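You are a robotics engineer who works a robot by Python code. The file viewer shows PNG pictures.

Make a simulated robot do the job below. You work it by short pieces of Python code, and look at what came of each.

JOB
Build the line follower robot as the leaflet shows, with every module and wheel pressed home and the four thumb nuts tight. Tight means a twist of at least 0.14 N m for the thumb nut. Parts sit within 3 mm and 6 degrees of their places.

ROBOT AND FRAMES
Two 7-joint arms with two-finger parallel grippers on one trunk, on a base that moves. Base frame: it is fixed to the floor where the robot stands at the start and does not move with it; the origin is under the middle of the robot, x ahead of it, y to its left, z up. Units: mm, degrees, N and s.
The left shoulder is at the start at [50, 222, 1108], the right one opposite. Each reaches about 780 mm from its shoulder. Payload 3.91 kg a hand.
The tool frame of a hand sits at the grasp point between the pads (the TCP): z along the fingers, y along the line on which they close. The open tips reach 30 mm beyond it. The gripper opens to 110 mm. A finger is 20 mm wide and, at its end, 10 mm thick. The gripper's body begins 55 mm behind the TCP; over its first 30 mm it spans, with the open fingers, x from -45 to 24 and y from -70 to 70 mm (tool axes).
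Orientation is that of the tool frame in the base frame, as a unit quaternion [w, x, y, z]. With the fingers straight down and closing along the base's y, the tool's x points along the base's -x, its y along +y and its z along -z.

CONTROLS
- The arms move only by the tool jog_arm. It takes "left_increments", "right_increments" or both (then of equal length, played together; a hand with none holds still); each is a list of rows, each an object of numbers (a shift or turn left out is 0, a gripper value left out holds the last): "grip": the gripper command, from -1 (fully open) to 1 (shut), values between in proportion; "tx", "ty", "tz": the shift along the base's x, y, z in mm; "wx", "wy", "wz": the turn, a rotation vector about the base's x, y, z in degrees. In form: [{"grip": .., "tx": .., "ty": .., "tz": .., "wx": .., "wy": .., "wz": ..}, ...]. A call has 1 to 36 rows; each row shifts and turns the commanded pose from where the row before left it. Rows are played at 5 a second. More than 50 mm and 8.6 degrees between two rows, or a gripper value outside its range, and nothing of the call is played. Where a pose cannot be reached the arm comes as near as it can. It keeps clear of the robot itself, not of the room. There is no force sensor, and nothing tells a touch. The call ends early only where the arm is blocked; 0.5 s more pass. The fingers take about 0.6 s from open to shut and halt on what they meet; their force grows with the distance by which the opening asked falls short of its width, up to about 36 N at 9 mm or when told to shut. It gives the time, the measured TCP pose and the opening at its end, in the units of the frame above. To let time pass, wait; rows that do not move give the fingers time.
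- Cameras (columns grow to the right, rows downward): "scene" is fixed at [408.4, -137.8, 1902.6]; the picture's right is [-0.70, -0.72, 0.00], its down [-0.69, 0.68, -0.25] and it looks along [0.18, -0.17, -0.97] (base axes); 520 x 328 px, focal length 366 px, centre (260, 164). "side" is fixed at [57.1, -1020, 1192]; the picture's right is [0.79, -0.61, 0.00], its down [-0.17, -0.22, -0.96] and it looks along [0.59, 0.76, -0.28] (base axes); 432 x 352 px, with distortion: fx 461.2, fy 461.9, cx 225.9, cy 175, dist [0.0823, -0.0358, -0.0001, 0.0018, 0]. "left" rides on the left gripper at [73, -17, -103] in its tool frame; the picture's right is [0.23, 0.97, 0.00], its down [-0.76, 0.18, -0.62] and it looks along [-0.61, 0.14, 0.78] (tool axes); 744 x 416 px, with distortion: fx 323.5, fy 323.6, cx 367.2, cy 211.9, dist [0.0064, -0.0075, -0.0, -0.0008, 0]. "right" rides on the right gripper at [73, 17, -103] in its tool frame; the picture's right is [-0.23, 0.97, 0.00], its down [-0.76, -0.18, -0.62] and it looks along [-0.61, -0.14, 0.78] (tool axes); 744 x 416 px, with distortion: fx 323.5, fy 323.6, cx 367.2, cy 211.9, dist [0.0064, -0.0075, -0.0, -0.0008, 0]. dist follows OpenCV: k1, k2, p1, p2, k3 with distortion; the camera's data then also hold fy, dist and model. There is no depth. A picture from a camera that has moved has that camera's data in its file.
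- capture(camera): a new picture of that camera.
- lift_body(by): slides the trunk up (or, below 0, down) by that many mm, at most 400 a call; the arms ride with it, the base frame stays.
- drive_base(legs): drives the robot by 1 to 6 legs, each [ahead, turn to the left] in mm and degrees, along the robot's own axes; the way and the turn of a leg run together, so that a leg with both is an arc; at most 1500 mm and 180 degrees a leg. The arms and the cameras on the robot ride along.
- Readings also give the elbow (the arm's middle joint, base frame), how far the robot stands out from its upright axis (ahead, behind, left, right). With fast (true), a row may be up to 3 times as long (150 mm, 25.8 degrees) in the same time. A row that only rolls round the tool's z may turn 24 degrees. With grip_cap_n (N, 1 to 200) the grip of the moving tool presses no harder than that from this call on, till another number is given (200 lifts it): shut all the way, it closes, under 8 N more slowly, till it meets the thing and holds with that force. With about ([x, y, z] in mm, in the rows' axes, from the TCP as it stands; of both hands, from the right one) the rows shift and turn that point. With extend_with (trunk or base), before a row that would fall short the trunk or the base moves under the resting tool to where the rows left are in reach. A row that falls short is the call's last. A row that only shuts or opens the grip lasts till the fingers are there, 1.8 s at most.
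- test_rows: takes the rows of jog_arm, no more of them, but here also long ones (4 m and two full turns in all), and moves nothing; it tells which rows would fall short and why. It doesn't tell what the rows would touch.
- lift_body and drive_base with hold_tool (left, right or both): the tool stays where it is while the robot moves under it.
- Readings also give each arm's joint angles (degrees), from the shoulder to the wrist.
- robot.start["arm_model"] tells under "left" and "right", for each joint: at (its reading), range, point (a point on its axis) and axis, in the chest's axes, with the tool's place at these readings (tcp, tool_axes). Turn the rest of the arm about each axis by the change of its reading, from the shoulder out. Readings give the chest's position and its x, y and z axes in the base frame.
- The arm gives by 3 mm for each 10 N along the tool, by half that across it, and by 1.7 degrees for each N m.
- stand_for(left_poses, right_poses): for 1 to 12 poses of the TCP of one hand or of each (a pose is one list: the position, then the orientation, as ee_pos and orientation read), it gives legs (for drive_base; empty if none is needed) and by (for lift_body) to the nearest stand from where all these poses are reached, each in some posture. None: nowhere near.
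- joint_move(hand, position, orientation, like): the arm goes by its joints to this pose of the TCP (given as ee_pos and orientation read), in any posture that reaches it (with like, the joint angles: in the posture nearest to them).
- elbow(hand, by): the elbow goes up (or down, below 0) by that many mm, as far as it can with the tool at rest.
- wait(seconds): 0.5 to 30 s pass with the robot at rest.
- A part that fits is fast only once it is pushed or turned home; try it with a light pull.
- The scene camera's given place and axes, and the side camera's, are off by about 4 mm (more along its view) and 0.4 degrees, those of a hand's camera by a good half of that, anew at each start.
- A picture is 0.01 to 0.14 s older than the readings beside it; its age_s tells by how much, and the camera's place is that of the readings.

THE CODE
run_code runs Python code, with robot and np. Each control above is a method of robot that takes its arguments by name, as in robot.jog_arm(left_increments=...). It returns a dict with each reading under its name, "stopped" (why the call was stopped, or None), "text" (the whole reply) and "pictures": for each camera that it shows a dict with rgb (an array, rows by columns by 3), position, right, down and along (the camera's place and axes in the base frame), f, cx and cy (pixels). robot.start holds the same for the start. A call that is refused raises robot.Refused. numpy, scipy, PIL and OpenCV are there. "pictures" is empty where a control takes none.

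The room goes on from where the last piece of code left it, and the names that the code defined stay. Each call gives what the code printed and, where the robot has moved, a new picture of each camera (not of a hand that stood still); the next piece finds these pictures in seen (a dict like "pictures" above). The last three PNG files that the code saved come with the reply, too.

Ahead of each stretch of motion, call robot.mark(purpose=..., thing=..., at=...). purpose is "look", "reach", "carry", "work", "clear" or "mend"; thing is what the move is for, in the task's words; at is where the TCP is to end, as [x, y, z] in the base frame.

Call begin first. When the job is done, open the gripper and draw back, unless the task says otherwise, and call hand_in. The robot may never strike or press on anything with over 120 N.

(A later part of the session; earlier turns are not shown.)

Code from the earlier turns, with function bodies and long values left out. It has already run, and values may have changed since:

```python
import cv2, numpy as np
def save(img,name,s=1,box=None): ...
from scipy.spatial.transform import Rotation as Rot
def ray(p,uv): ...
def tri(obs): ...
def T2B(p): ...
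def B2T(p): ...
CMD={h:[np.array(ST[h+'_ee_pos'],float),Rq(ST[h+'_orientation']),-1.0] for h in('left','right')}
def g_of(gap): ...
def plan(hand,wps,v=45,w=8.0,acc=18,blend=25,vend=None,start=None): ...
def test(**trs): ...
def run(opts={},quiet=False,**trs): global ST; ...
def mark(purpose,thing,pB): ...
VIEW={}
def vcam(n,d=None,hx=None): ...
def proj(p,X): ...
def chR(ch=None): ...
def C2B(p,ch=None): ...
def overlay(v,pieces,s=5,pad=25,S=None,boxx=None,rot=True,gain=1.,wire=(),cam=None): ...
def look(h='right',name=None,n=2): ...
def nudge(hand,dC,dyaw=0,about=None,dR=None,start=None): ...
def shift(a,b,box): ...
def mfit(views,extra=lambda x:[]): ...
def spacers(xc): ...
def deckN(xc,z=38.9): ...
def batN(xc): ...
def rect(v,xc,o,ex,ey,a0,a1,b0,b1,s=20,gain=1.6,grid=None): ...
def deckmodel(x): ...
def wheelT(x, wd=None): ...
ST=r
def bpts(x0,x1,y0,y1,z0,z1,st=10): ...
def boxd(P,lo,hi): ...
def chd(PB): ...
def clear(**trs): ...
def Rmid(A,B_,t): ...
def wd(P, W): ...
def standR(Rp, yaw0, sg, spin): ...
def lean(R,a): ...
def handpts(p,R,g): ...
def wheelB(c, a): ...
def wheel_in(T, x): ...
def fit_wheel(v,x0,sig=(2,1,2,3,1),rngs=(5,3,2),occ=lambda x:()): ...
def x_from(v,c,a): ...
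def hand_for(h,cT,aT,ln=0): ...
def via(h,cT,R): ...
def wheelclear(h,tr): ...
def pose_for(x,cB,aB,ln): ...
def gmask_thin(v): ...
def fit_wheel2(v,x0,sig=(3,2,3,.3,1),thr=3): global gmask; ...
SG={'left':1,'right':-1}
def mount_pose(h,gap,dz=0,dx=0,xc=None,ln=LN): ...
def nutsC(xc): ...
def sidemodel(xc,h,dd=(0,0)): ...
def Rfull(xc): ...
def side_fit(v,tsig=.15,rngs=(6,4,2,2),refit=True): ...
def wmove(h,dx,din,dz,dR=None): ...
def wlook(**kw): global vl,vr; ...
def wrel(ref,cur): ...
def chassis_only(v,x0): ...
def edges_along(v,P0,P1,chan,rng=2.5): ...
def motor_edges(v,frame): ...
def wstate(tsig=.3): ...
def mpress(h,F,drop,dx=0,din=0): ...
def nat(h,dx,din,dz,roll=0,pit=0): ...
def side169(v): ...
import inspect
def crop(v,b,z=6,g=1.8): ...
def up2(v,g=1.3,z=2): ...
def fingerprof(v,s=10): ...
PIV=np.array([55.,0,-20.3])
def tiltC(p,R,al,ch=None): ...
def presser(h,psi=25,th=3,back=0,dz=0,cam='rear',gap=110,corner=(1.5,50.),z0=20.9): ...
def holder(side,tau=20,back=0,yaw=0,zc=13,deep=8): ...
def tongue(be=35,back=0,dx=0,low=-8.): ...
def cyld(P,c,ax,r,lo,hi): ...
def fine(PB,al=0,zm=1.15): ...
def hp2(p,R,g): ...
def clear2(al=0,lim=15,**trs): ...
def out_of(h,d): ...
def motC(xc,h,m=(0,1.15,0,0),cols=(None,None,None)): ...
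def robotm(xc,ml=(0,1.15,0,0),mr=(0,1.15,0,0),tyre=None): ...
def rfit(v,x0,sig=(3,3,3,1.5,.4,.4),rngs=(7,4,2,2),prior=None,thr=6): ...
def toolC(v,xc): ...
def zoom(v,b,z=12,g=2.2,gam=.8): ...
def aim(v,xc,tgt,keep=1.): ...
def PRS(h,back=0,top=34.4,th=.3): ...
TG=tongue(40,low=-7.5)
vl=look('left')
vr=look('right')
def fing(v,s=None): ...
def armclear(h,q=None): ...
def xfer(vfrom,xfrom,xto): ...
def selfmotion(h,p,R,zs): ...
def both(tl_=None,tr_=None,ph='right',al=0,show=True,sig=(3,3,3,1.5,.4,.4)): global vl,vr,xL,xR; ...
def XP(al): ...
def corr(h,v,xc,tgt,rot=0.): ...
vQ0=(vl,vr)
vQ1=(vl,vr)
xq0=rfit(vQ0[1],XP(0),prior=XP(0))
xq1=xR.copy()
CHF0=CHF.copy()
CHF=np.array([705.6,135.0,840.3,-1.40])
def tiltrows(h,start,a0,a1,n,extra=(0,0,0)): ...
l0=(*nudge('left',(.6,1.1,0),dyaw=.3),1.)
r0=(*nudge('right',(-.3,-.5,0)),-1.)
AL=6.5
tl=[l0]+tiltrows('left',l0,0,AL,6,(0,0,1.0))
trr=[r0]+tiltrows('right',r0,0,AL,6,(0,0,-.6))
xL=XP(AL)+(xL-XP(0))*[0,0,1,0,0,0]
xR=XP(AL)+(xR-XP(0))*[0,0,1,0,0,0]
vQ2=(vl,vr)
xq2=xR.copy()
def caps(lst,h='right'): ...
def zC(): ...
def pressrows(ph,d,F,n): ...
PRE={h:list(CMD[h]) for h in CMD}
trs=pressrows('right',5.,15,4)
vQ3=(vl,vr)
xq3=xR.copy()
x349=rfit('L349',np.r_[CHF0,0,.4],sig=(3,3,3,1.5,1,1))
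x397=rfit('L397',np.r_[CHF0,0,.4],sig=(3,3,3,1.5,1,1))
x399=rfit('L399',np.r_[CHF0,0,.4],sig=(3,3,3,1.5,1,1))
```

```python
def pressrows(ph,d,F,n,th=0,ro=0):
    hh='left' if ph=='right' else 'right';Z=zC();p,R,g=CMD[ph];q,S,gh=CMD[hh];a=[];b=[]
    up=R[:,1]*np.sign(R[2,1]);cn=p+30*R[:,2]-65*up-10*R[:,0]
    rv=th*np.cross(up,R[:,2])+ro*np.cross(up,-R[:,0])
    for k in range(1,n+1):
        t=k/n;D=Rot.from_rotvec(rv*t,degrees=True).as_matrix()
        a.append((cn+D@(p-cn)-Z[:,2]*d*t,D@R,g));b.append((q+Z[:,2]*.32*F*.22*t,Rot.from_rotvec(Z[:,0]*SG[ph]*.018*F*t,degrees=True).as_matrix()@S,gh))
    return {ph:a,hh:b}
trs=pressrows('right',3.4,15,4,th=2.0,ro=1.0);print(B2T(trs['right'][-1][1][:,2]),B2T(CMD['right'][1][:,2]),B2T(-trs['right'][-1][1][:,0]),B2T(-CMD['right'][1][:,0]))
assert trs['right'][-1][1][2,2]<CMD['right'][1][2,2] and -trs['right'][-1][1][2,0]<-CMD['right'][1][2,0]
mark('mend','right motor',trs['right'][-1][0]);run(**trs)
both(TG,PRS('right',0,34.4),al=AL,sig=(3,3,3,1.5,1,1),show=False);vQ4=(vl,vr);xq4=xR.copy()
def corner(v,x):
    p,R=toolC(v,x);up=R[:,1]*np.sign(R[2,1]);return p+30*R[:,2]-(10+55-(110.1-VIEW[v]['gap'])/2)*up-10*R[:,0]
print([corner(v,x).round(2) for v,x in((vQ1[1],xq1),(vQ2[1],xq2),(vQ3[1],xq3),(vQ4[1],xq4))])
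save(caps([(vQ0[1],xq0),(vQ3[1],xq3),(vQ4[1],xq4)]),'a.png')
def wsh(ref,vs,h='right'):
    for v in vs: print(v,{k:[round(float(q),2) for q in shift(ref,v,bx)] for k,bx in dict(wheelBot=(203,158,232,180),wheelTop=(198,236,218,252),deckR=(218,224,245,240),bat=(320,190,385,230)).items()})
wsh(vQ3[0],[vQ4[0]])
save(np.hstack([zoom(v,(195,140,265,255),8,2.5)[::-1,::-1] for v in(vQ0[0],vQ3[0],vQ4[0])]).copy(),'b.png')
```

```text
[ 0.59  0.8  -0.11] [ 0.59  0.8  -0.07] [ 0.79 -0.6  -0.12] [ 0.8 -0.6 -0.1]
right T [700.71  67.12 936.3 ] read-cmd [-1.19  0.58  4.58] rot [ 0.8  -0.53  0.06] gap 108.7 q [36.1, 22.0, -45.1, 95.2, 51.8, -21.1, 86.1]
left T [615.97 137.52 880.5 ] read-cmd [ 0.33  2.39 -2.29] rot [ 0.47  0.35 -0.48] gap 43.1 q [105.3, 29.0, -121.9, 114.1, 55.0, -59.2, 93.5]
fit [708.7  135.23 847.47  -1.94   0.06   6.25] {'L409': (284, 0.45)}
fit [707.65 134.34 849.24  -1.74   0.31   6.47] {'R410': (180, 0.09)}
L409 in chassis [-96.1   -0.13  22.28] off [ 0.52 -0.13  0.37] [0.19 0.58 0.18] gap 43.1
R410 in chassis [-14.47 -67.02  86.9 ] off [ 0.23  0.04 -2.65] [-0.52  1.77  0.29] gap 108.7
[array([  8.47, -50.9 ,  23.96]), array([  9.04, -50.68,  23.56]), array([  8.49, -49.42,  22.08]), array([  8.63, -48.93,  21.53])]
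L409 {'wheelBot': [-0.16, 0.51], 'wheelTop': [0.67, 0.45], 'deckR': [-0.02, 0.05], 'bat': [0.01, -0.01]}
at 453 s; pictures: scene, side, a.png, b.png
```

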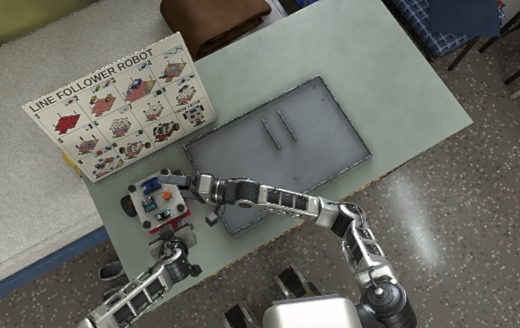

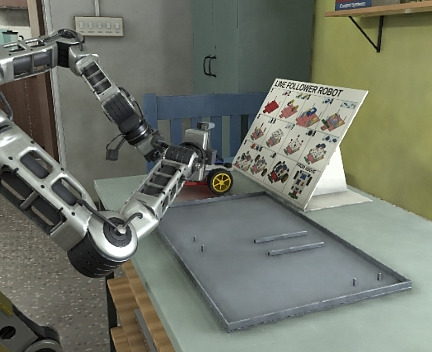

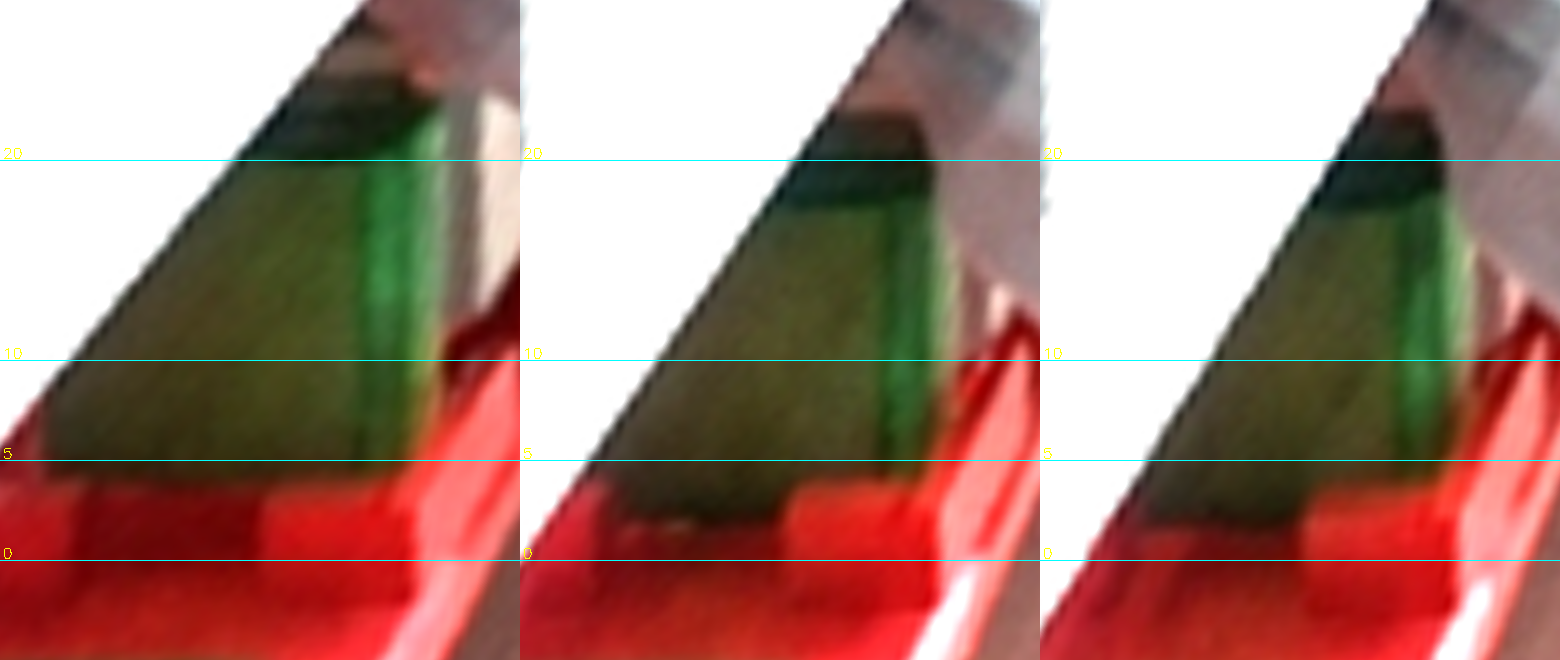

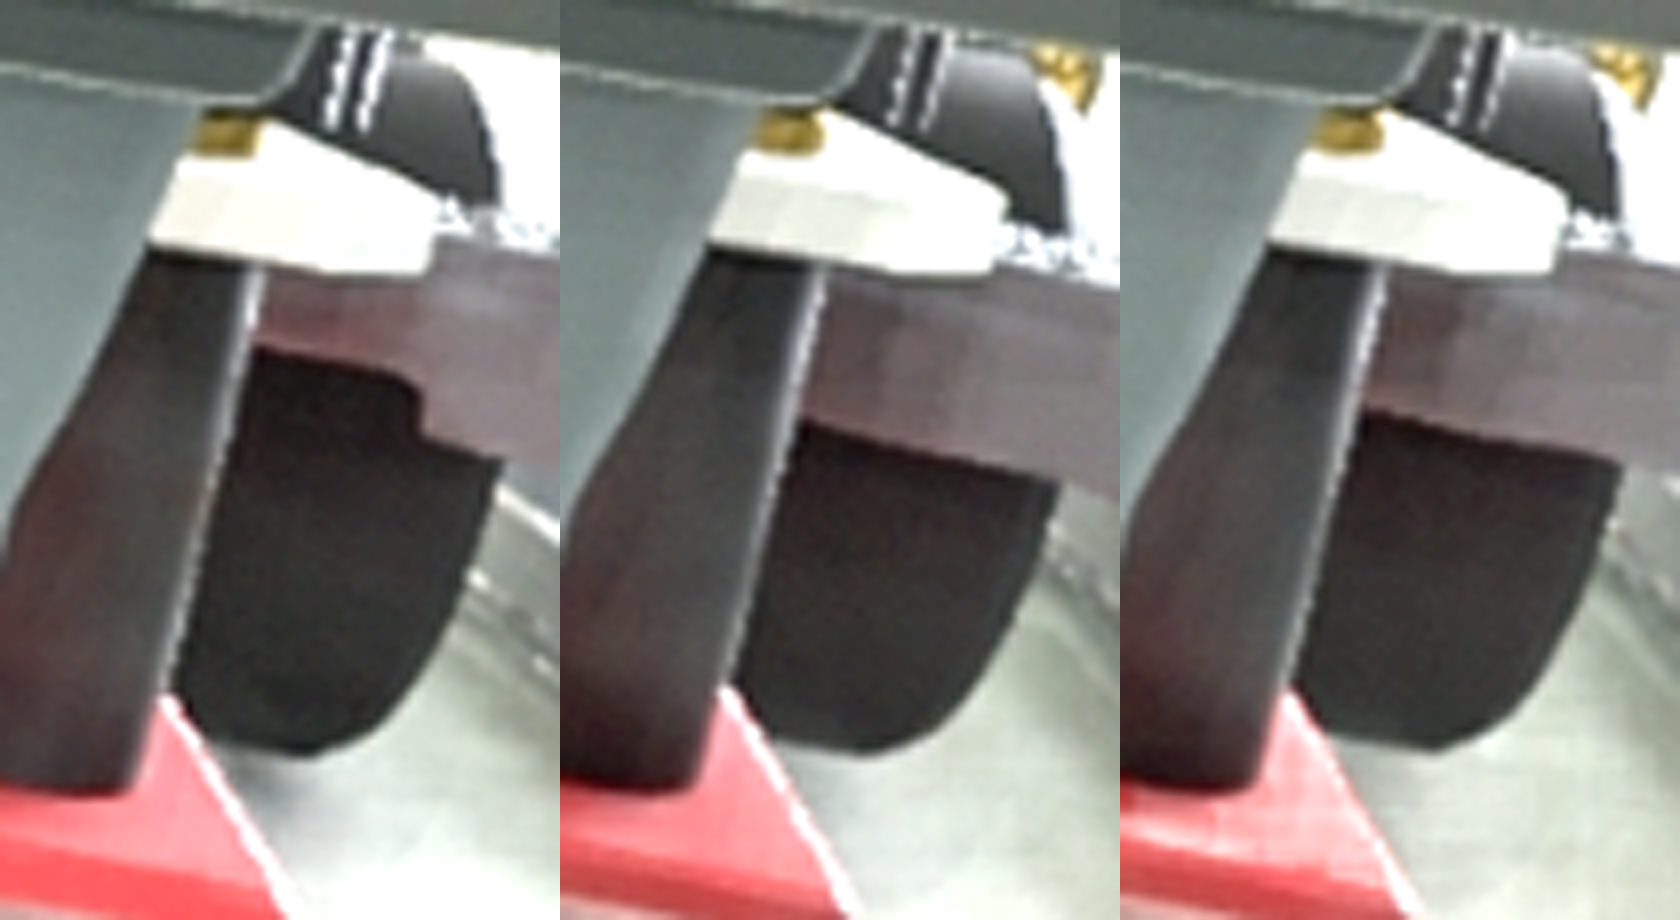

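```python
trs=pressrows('right',1.6,7,2)
for h in trs: trs[h]=trs[h]+[trs[h][-1]]
back={h:plan(h,[(PRE[h][0],PRE[h][1],PRE[h][2])],v=2.5,w=.9,acc=2,start=trs[h][-1]) for h in trs}
n=len(back['right']);A=trs['left'][-1]
back['left']=[(A[0]+(PRE['left'][0]-A[0])*k/n,Rmid(A[1],PRE['left'][1],k/n),1.) for k in range(1,n+1)]
mark('mend','right motor',trs['right'][-1][0]);run(**{h:trs[h]+back[h] for h in trs})
both(TG,PRS('right',0,34.4),al=AL,sig=(3,3,3,1.5,1,1),show=False);vQ5=(vl,vr);xq5=xR.copy();print(corner(vr,xR))
save(caps([(vQ2[1],xq2),(vQ4[1],xq4),(vQ5[1],xq5)]),'a.png')
wsh(vQ3[0],[vQ2[0],vQ4[0],vQ5[0]])
save(np.hstack([zoom(v,(195,140,265,255),8,2.5)[::-1,::-1] for v in(vQ2[0],vQ4[0],vQ5[0])]).copy(),'b.png')
```

```text
right T [700.99  65.23 937.2 ] read-cmd [ 0.56 -0.13 -1.98] rot [-0.06  0.19 -0.22] gap 109.8 q [35.4, 22.2, -44.8, 95.8, 51.2, -20.1, 85.5]
left T [615.51 137.3  880.2 ] read-cmd [ 0.11  2.16 -0.49] rot [-0.14 -0.   -0.46] gap 43.1 q [105.2, 29.2, -121.8, 114.4, 54.4, -59.3, 93.8]
fit [707.77 134.9  847.55  -1.96  -0.05   6.02] {'L411': (284, 0.45)}
fit [708.26 134.6  848.71  -1.82   0.21   6.35] {'R412': (172, 0.1)}
L411 in chassis [-96.13  -0.11  22.26] off [ 0.49 -0.11  0.35] [0.16 0.5  0.13] gap 43.1
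R412 in chassis [-15.   -69.09  87.88] off [-0.3  -2.03 -1.68] [-0.19  0.62  0.06] gap 109.8
[  9.47 -50.72  22.54]
L405 {'wheelBot': [0.65, -0.86], 'wheelTop': [-3.1, -3.57], 'deckR': [0.03, 0.01], 'bat': [-0.06, -0.03]}
L409 {'wheelBot': [-0.16, 0.51], 'wheelTop': [0.67, 0.45], 'deckR': [-0.02, 0.05], 'bat': [0.01, -0.01]}
L411 {'wheelBot': [-0.11, 0.38], 'wheelTop': [0.86, 0.76], 'deckR': [0.06, -0.0], 'bat': [0.04, -0.11]}
at 455 s; pictures: scene, side, a.png, b.png
```

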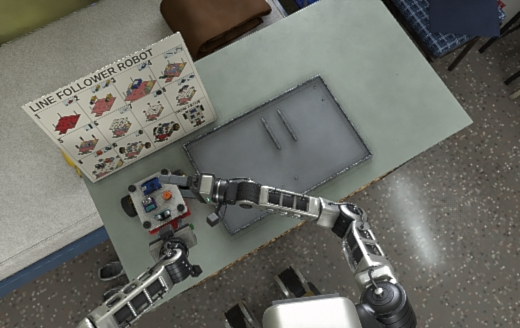

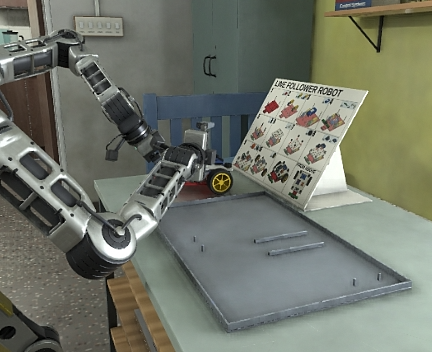

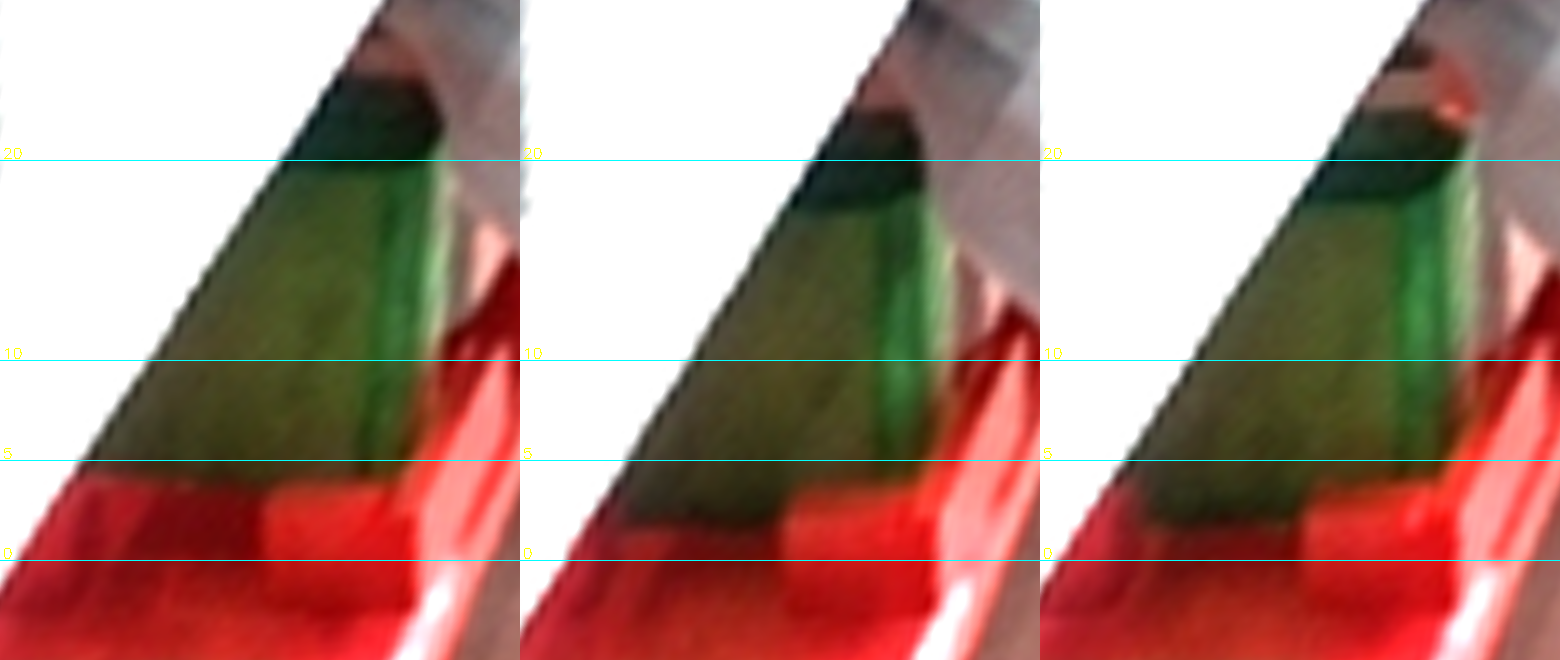

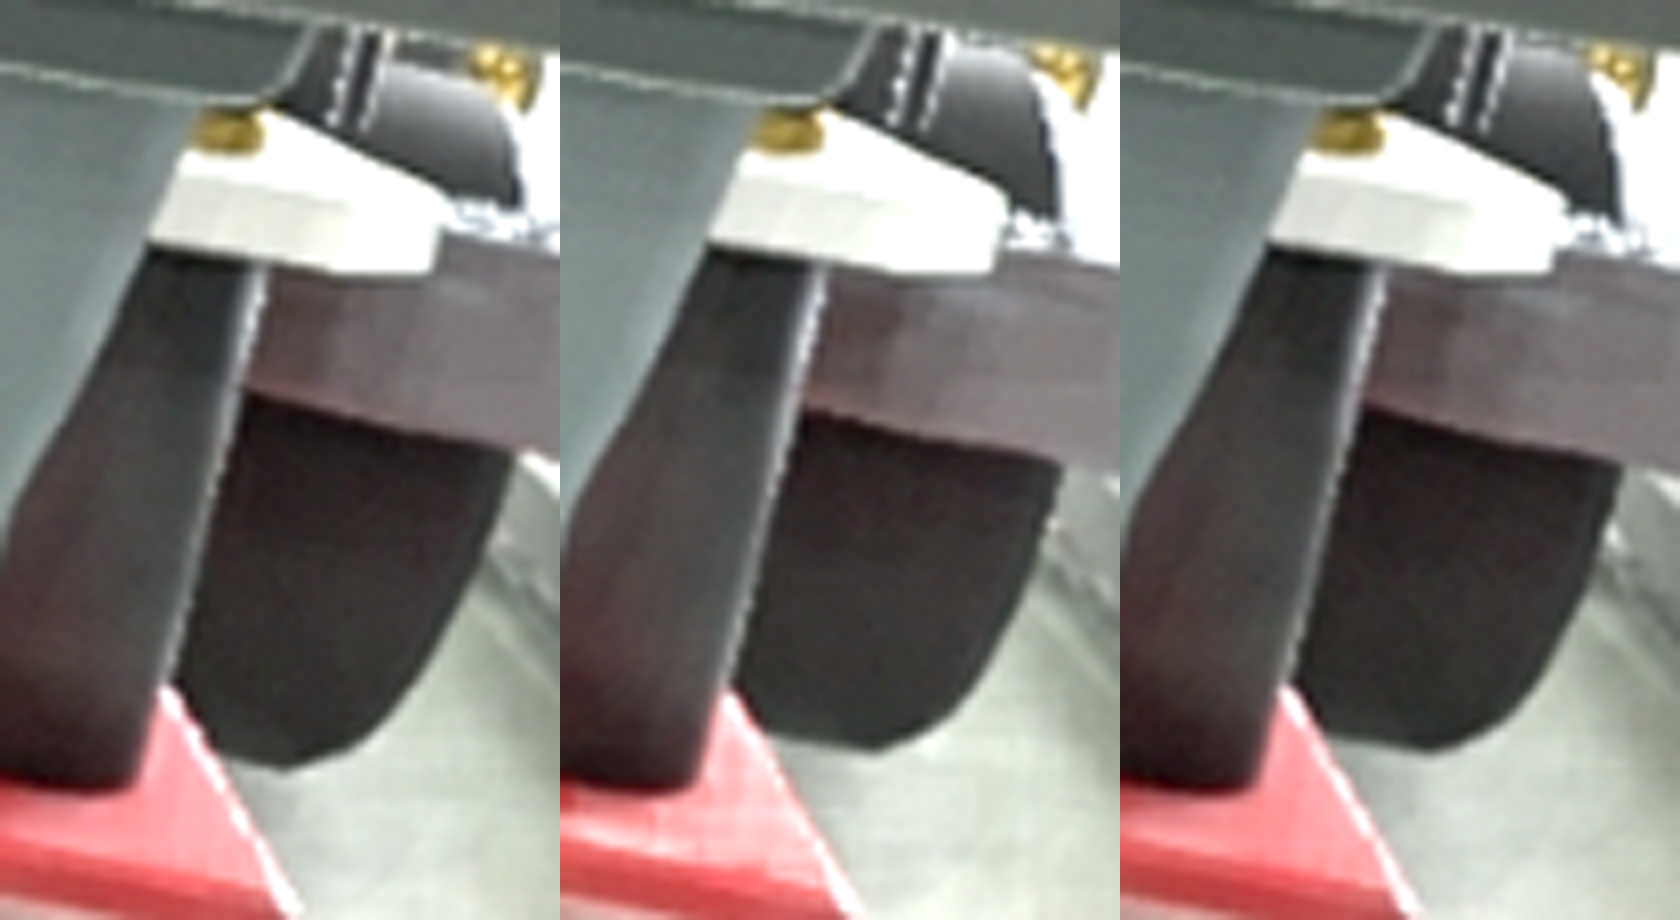

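```python
Z=zC();p,R,g=CMD['right'];u1=p+.9*Z[:,2]-.5*R[:,2];u2=u1-40*R[:,2]
trr=[(u1,R,-1.)]+plan('right',[(u2,R,-1.)],v=12,acc=5,start=(u1,R,-1.))
mark('clear','right motor',u2);run(right=trr)
both(TG,PRS('right',40,34.4),al=AL,sig=(3,3,3,1.5,1,1),show=False);vQ6=(vl,vr);xq6=xR.copy()
save(caps([('R398',rfit('R398',np.r_[CHF0,0,.4])),(vQ5[1],xq5),(vQ6[1],xq6)]),'a.png')
wsh(vQ3[0],[vQ5[0],vQ6[0]])
save(np.hstack([zoom(v,(195,140,265,255),8,2.5)[::-1,::-1] for v in(vQ2[0],vQ5[0],vQ6[0])]).copy(),'b.png')
save(overlay(vr,robotm(xR)[:3]+motC(xR,'right',(0,0,0,0))[:4],6,boxx=(100,60,380,300),gain=2,rot=False),'c.png')
```

```text
right T [675.32  32.65 942.3 ] read-cmd [-1.26 -0.18 -0.7 ] rot [ 0.07 -0.   -0.23] gap 109.8 q [30.5, 28.4, -41.8, 104.3, 51.4, -21.2, 86.9]
fit [708.1  134.75 847.15  -1.77   0.15   6.21] {'L413': (283, 0.45)}
fit [707.21 134.27 849.89  -1.68   0.54   6.27] {'R414': (173, 0.12)}
L413 in chassis [-96.15  -0.14  22.28] off [ 0.47 -0.14  0.37] [0.17 0.5  0.17] gap 43.1
R414 in chassis [ -38.2  -101.39   89.47] off [-0.56 -1.56 -0.29] [-0.37  0.62 -0.14] gap 109.8
fit [703.96 133.16 841.56  -1.43   0.33   0.26] {'R398': (187, 0.17)}
L411 {'wheelBot': [-0.11, 0.38], 'wheelTop': [0.86, 0.76], 'deckR': [0.06, -0.0], 'bat': [0.04, -0.11]}
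L413 {'wheelBot': [-0.31, 0.49], 'wheelTop': [0.68, 0.72], 'deckR': [-0.03, -0.03], 'bat': [0.26, -0.11]}
at 457 s; pictures: scene, right, side, a.png, b.png, c.png
```

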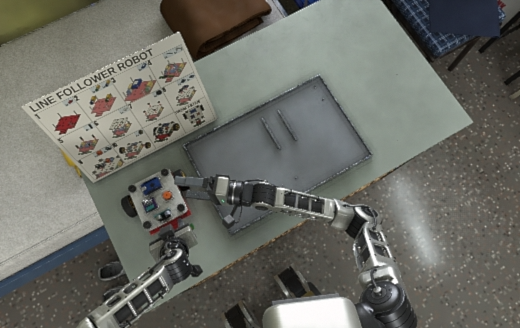

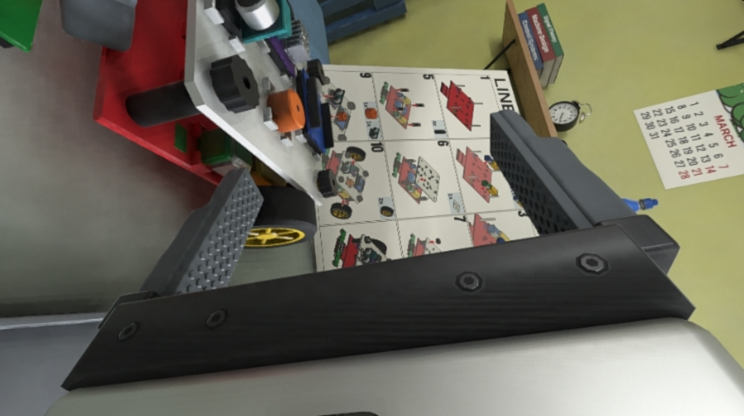

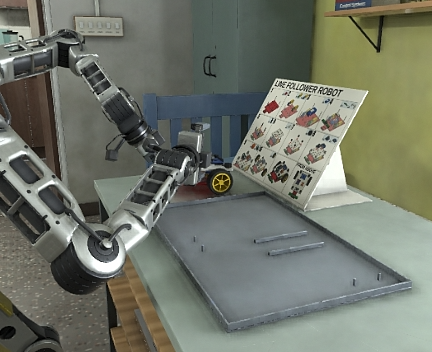

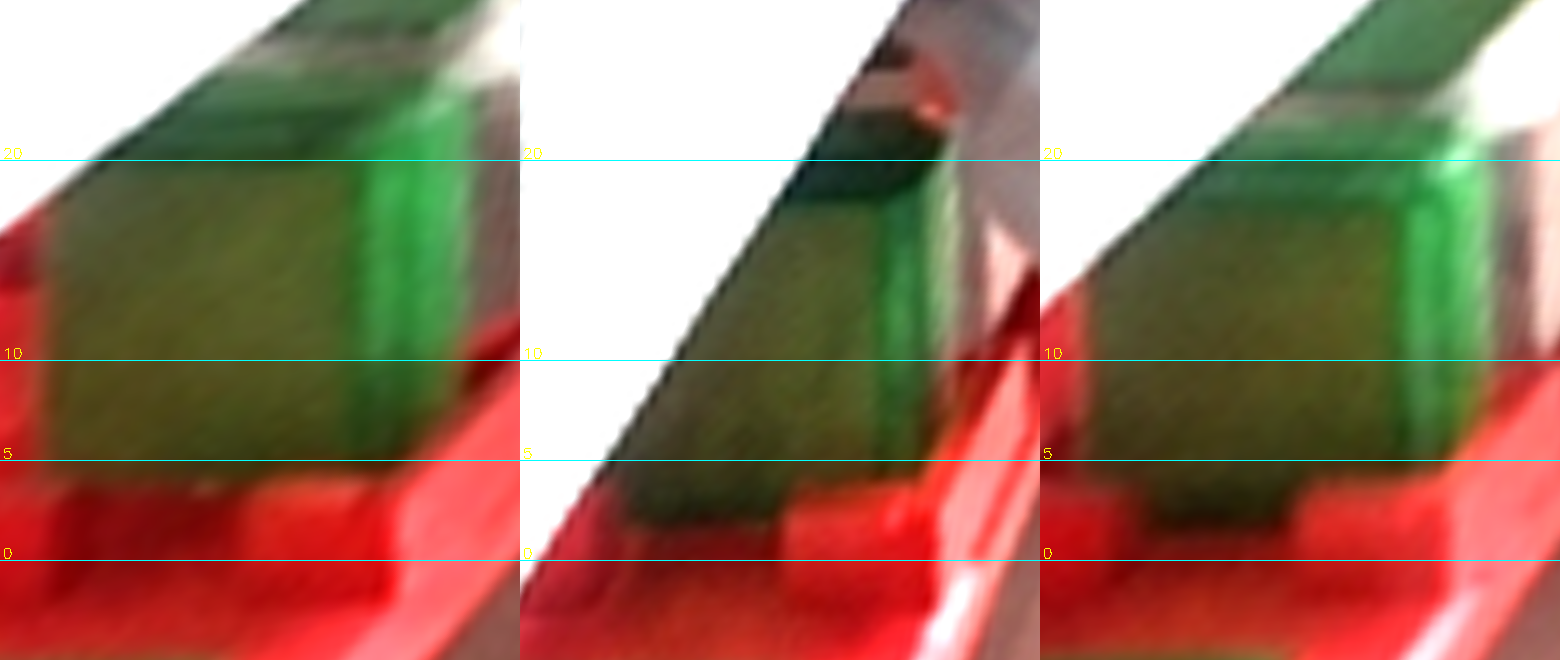

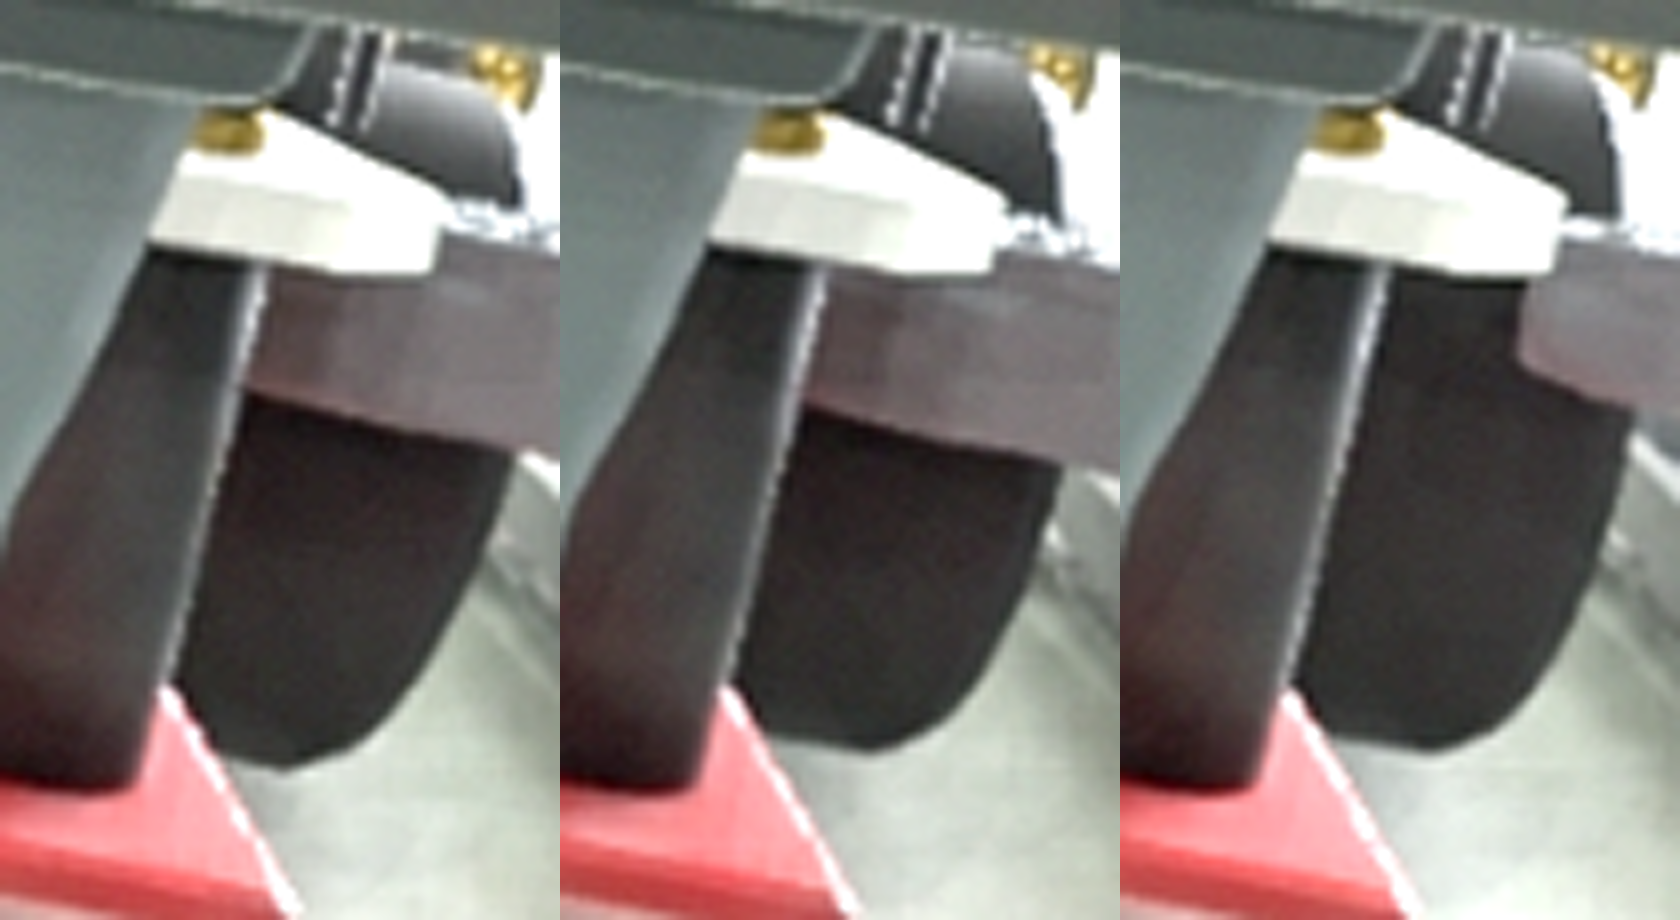

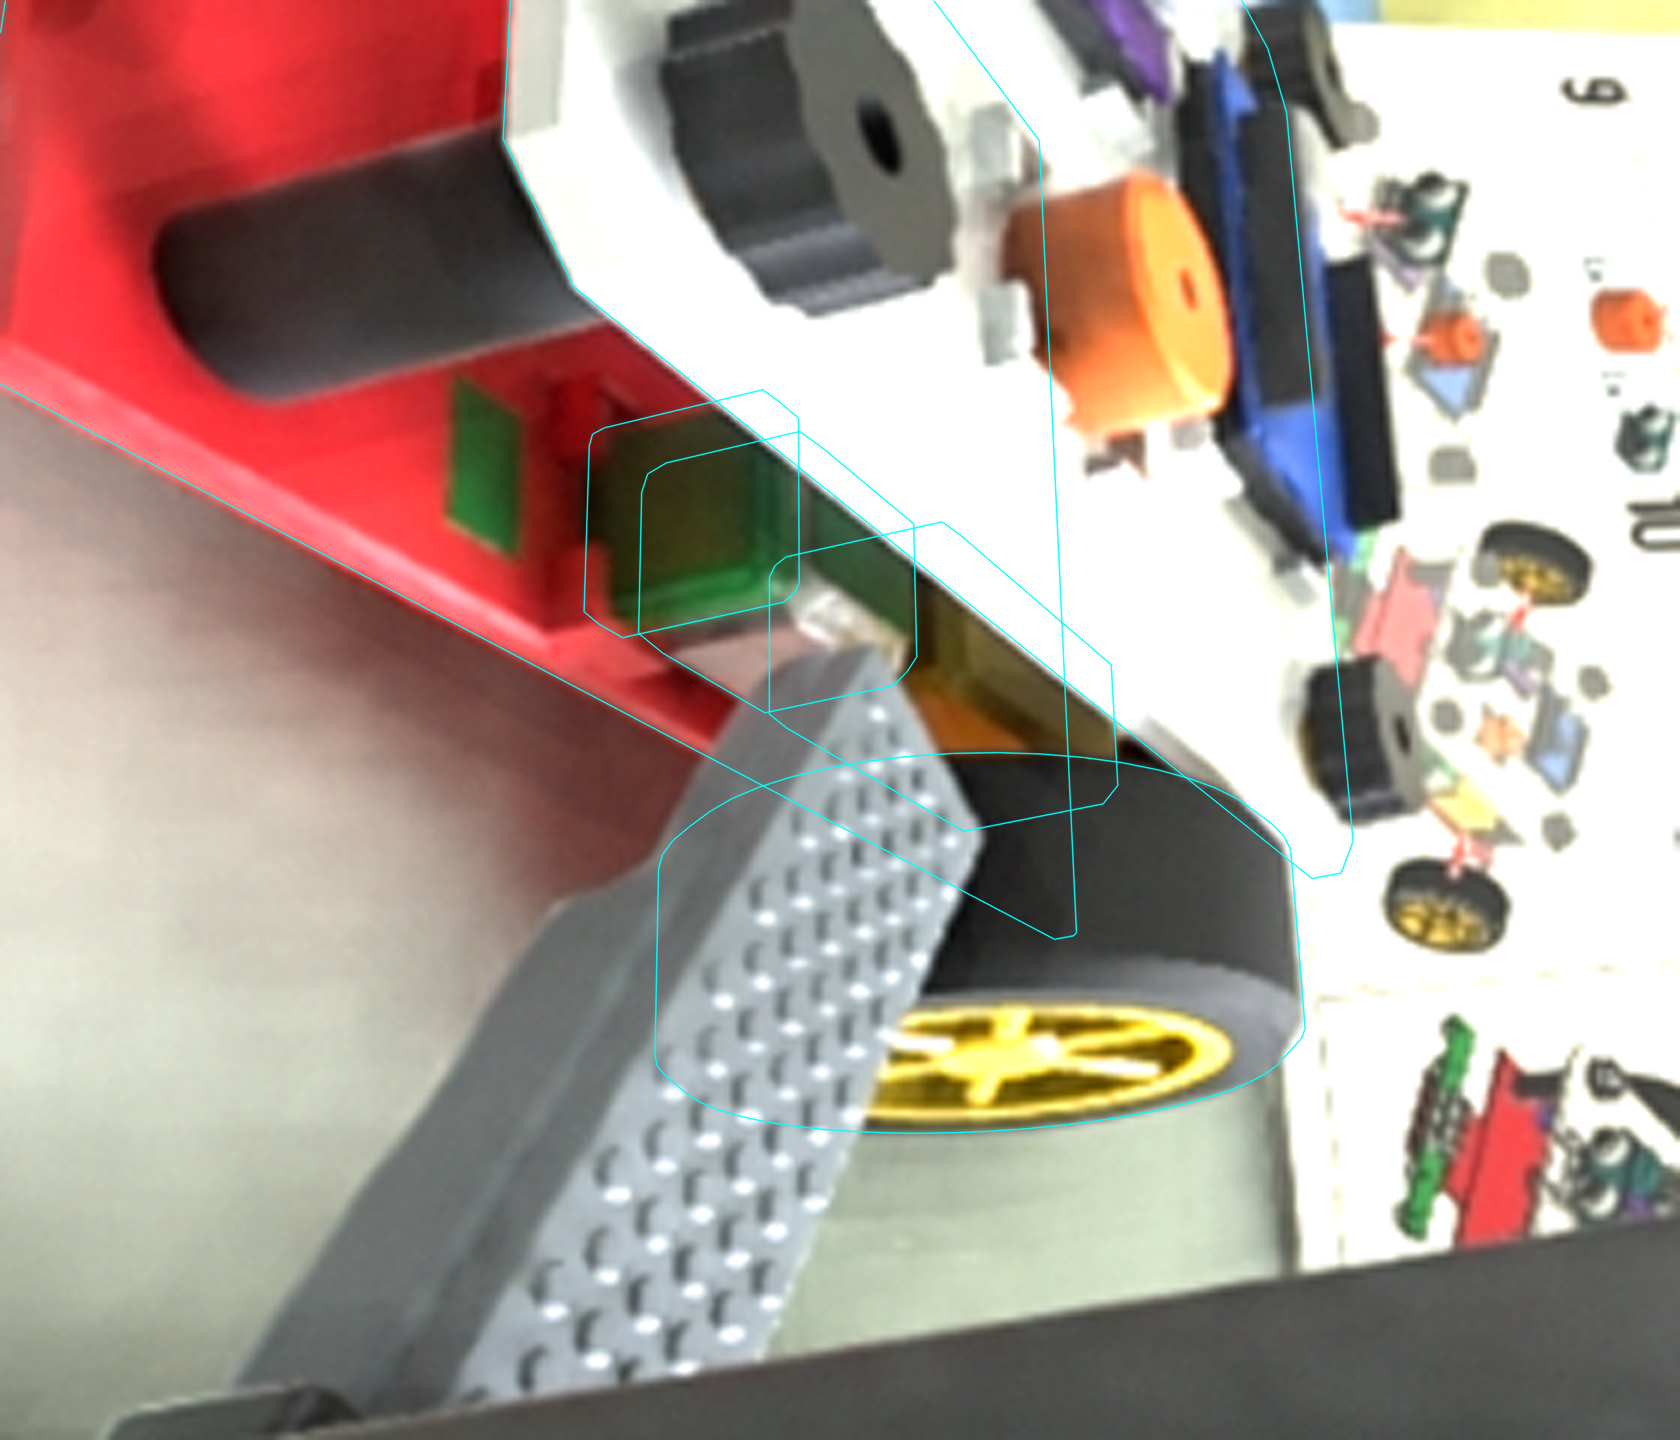

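```python
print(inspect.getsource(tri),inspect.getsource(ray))
vs_=look('scene');vd_=look('side')
im=up2(vs_,1.2,3)
for z,col in((819.5,(255,0,0)),):
    for u in range(300,901,100):
        for v in range(300,901,100):
            q=proj(vcam(vs_),T2B([u,v,z]))*3;cv2.circle(im,tuple(q.round().astype(int).tolist()),3,col,-1);cv2.putText(im,'%d,%d'%(u,v),tuple((q+[3,-3]).round().astype(int).tolist()),0,.4,col,1)
save(im[300:,:800],'a.png')
for v,uv in(('L397',(523,208)),('L397',(655,154)),('L397',(610,236)),('L397',(572,222)),('L413',(519,243)),('L413',(655,181)),('L413',(600,262))):
    c=vcam(v);d=B2T(ray(c,uv));print(v,uv,B2T(c['position']).round(0),d.round(3))
q=ST['left_joint angles'];pP,RP=tiltC(*PRS('left',0),0)
selfmotion('left',pP,RP,(1150,1100,1050,1000,950,900,860,830))
```

```text
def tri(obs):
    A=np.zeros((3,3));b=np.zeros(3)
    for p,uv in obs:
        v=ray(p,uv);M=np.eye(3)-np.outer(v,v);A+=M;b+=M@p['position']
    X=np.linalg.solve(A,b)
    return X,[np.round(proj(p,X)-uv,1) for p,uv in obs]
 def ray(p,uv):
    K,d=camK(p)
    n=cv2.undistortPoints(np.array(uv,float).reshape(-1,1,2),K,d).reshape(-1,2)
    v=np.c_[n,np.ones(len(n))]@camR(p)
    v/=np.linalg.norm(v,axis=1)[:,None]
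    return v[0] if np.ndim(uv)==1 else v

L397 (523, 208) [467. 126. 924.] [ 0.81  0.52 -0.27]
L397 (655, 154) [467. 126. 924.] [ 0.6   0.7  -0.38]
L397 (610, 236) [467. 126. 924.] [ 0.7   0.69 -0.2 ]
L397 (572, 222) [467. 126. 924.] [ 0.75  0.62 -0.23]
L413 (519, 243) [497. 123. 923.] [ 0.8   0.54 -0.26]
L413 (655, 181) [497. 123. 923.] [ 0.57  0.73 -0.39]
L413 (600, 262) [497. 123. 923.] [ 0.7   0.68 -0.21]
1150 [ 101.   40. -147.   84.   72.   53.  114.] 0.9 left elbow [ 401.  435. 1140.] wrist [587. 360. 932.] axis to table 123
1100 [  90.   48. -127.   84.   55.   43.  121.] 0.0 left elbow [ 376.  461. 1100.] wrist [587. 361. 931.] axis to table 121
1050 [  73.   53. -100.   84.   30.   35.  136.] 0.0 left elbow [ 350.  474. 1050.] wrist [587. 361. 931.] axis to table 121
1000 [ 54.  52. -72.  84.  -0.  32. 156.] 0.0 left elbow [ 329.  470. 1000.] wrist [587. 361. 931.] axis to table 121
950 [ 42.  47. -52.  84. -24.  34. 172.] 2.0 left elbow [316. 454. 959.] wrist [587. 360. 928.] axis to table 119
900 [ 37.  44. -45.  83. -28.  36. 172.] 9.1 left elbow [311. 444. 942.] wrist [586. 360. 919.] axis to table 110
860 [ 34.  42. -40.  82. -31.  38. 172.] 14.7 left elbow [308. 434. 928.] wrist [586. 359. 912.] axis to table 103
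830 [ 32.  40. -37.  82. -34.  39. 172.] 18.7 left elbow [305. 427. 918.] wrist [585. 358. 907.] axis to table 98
at 457 s; pictures: a.png
```

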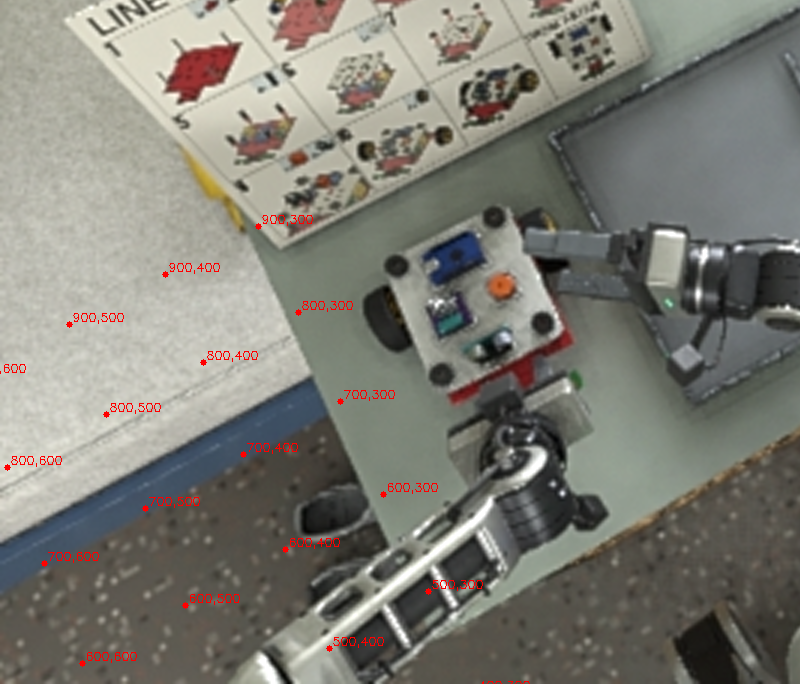

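```python
CHF=np.array([705.5,134.7,840.5,-1.75])
pe,Re=nudge('left',(0,0,-.6),dR=[-.5,-.3,0],start=l0)
A=CMD['left'];dnl=[]
for k,t in enumerate((.14,.36,.6,.8,.93,1.)):
    D=Rot.from_rotvec(chR(CHF)@[0,-AL*t,0],degrees=True).as_matrix();pv=C2B(PIV,CHF);pa=pv+D@(A[0]-pv)
    D1=Rot.from_rotvec(chR(CHF)@[0,-AL,0],degrees=True).as_matrix();e=pe-(pv+D1@(A[0]-pv));eR=Rot.from_matrix(Re@(D1@A[1]).T).as_rotvec()
    dnl.append((pa+e*t,Rot.from_rotvec(eR*t*t).as_matrix()@D@A[1],1.))
print(e)
opl=[(pe,Re,g_of(62))]
pT,RTg=tiltC(*tongue(40,back=26,low=-7.5),.2);pT=pT+[0,0,9]
pP,RP=tiltC(*PRS('left',36,33.),.2)
p1=pe-34*Re[:,2]+[0,0,14]
wl=[(p1,Re,None),(C2B((-150,70,100),CHF),Rmid(Re,RP,.35),g_of(85)),(C2B((-105,150,108),CHF),Rmid(Re,RP,.8),-1.),(pP-22*RP[:,2],RP,-1.),(pP,RP,-1.)]
tl=plan('left',wl,start=opl[-1],blend=20)
p2,R2,_=CMD['right']
wr=[(p2-22*R2[:,2]+[0,0,8],R2,None),(C2B((-120,-130,112),CHF),Rmid(R2,RTg,.4),g_of(85)),(C2B((-152,-30,95),CHF),Rmid(R2,RTg,.9),g_of(62)),(pT,RTg,g_of(62))]
trr=plan('right',wr,blend=20)
wait=len(dnl)+1+3
TL=dnl+opl+tl;TR_=[tuple(CMD['right'])]*wait+trr
print(len(TL),len(TR_));clear2(lim=14,left=TL[8:],right=TR_[8:]);print(test(left=TL,right=TR_)['text'][:700])
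```

```text
[-0.03 -0.03 -1.61]
22 24
16 rows {'lF deck': (3.7, 13), 'lF can': (8.2, 13), 'lF wheel': (7.8, 15), 'rF deck': (9.3, 1), 'rF wheel': (11.1, 1), 'hands': (39.9, 15)}
every row is in reach
at 457 s; pictures: scene, side
```

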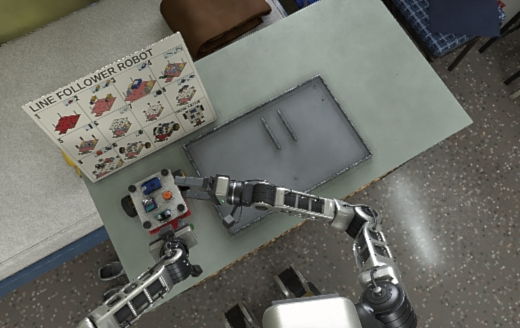

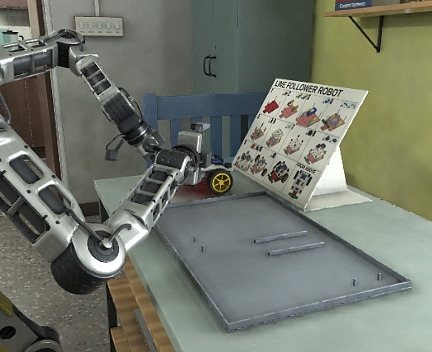

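```python
pP,RP=tiltC(*PRS('left',42,33.),.2)
wl=[(p1,Re,None),(C2B((-150,70,100),CHF),Rmid(Re,RP,.35),g_of(85)),(C2B((-108,152,108),CHF),Rmid(Re,RP,.8),-1.),(pP-18*RP[:,2],RP,-1.),(pP,RP,-1.)]
tl=plan('left',wl,start=opl[-1],blend=20);TL=dnl+opl+tl
clear2(lim=14,left=TL[8:],right=TR_[8:]);print(test(left=TL,right=TR_)['text'][:300])
mark('mend','left motor',pP);run(left=TL,right=TR_)
xL=np.r_[CHF,-.5,.2];xR=xL.copy()
def XP(al,ro=0):
    D=Rot.from_rotvec([0,al,0],degrees=True).as_matrix();return np.r_[B2T(C2B(PIV-D@PIV,CHF)),CHF[3],ro,.3+al]
vl=look('left');vr=look('right');xL=rfit(vl,xL,sig=(3,3,3,1.5,.6,.6));xR=rfit(vr,xR,sig=(3,3,3,1.5,.6,.6))
for v,x,tgt in((vl,xL,PRS('left',42,33.)),(vr,xR,tongue(40,back=26,low=-7.5))):
    p,R=toolC(v,x);print(v,p,p-tgt[0],Rot.from_matrix(R@tgt[1].T).as_rotvec(degrees=True))
armclear('left');armclear('right')
save(overlay(vr,robotm(xR)[:5]+motC(xR,'right',(0,0,0,0))[2:4]+motC(xR,'left')[2:4],4,boxx=(180,20,600,260),gain=1.4),'a.png')
save(overlay(vl,robotm(xL)[:5]+motC(xL,'left')[:4],5,boxx=(384,0,744,280),gain=1.6,rot=False),'b.png')
```

```text
16 rows {'lF deck': (8.3, 13), 'lF wheel': (11.1, 13), 'rF deck': (9.3, 1), 'rF wheel': (11.1, 1), 'hands': (44.9, 15)}
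every row is in reach
left T [669.94 239.14 928.5 ] read-cmd [-0.26  1.86 -0.7 ] rot [-0.03 -0.09  0.16] gap 108.7 q [37.1, 53.1, -47.8, 86.3, 158.3, -38.1, -8.8]
right T [591.54 139.59 891.  ] read-cmd [-0.89  1.43 -0.91] rot [ 0.12  0.12 -0.13] gap 61.8 q [60.8, -5.7, -76.4, 90.8, 19.0, -104.6, 84.1]
fit [703.87 133.85 840.87  -2.23  -0.51   0.32] {'L417': (223, 0.28)}
fit [705.32 134.26 840.74  -2.    -0.22   0.03] {'R418': (332, 0.32)}
L417 [-39.88 103.62  88.37] [-1.09  2.15 -0.  ] [ 0.51 -0.33  0.58]
R418 [-113.71    0.64   50.31] [-0.37  0.64  8.49] [0.33 0.29 0.17]
left elbow [288. 473. 968.] wrist [564. 398. 930.] axis to table 140
right elbow [ 468. -139.  972.] wrist [ 470.  142. 1037.] axis to table 152
at 463 s; pictures: scene, right, left, side, a.png, b.png
```

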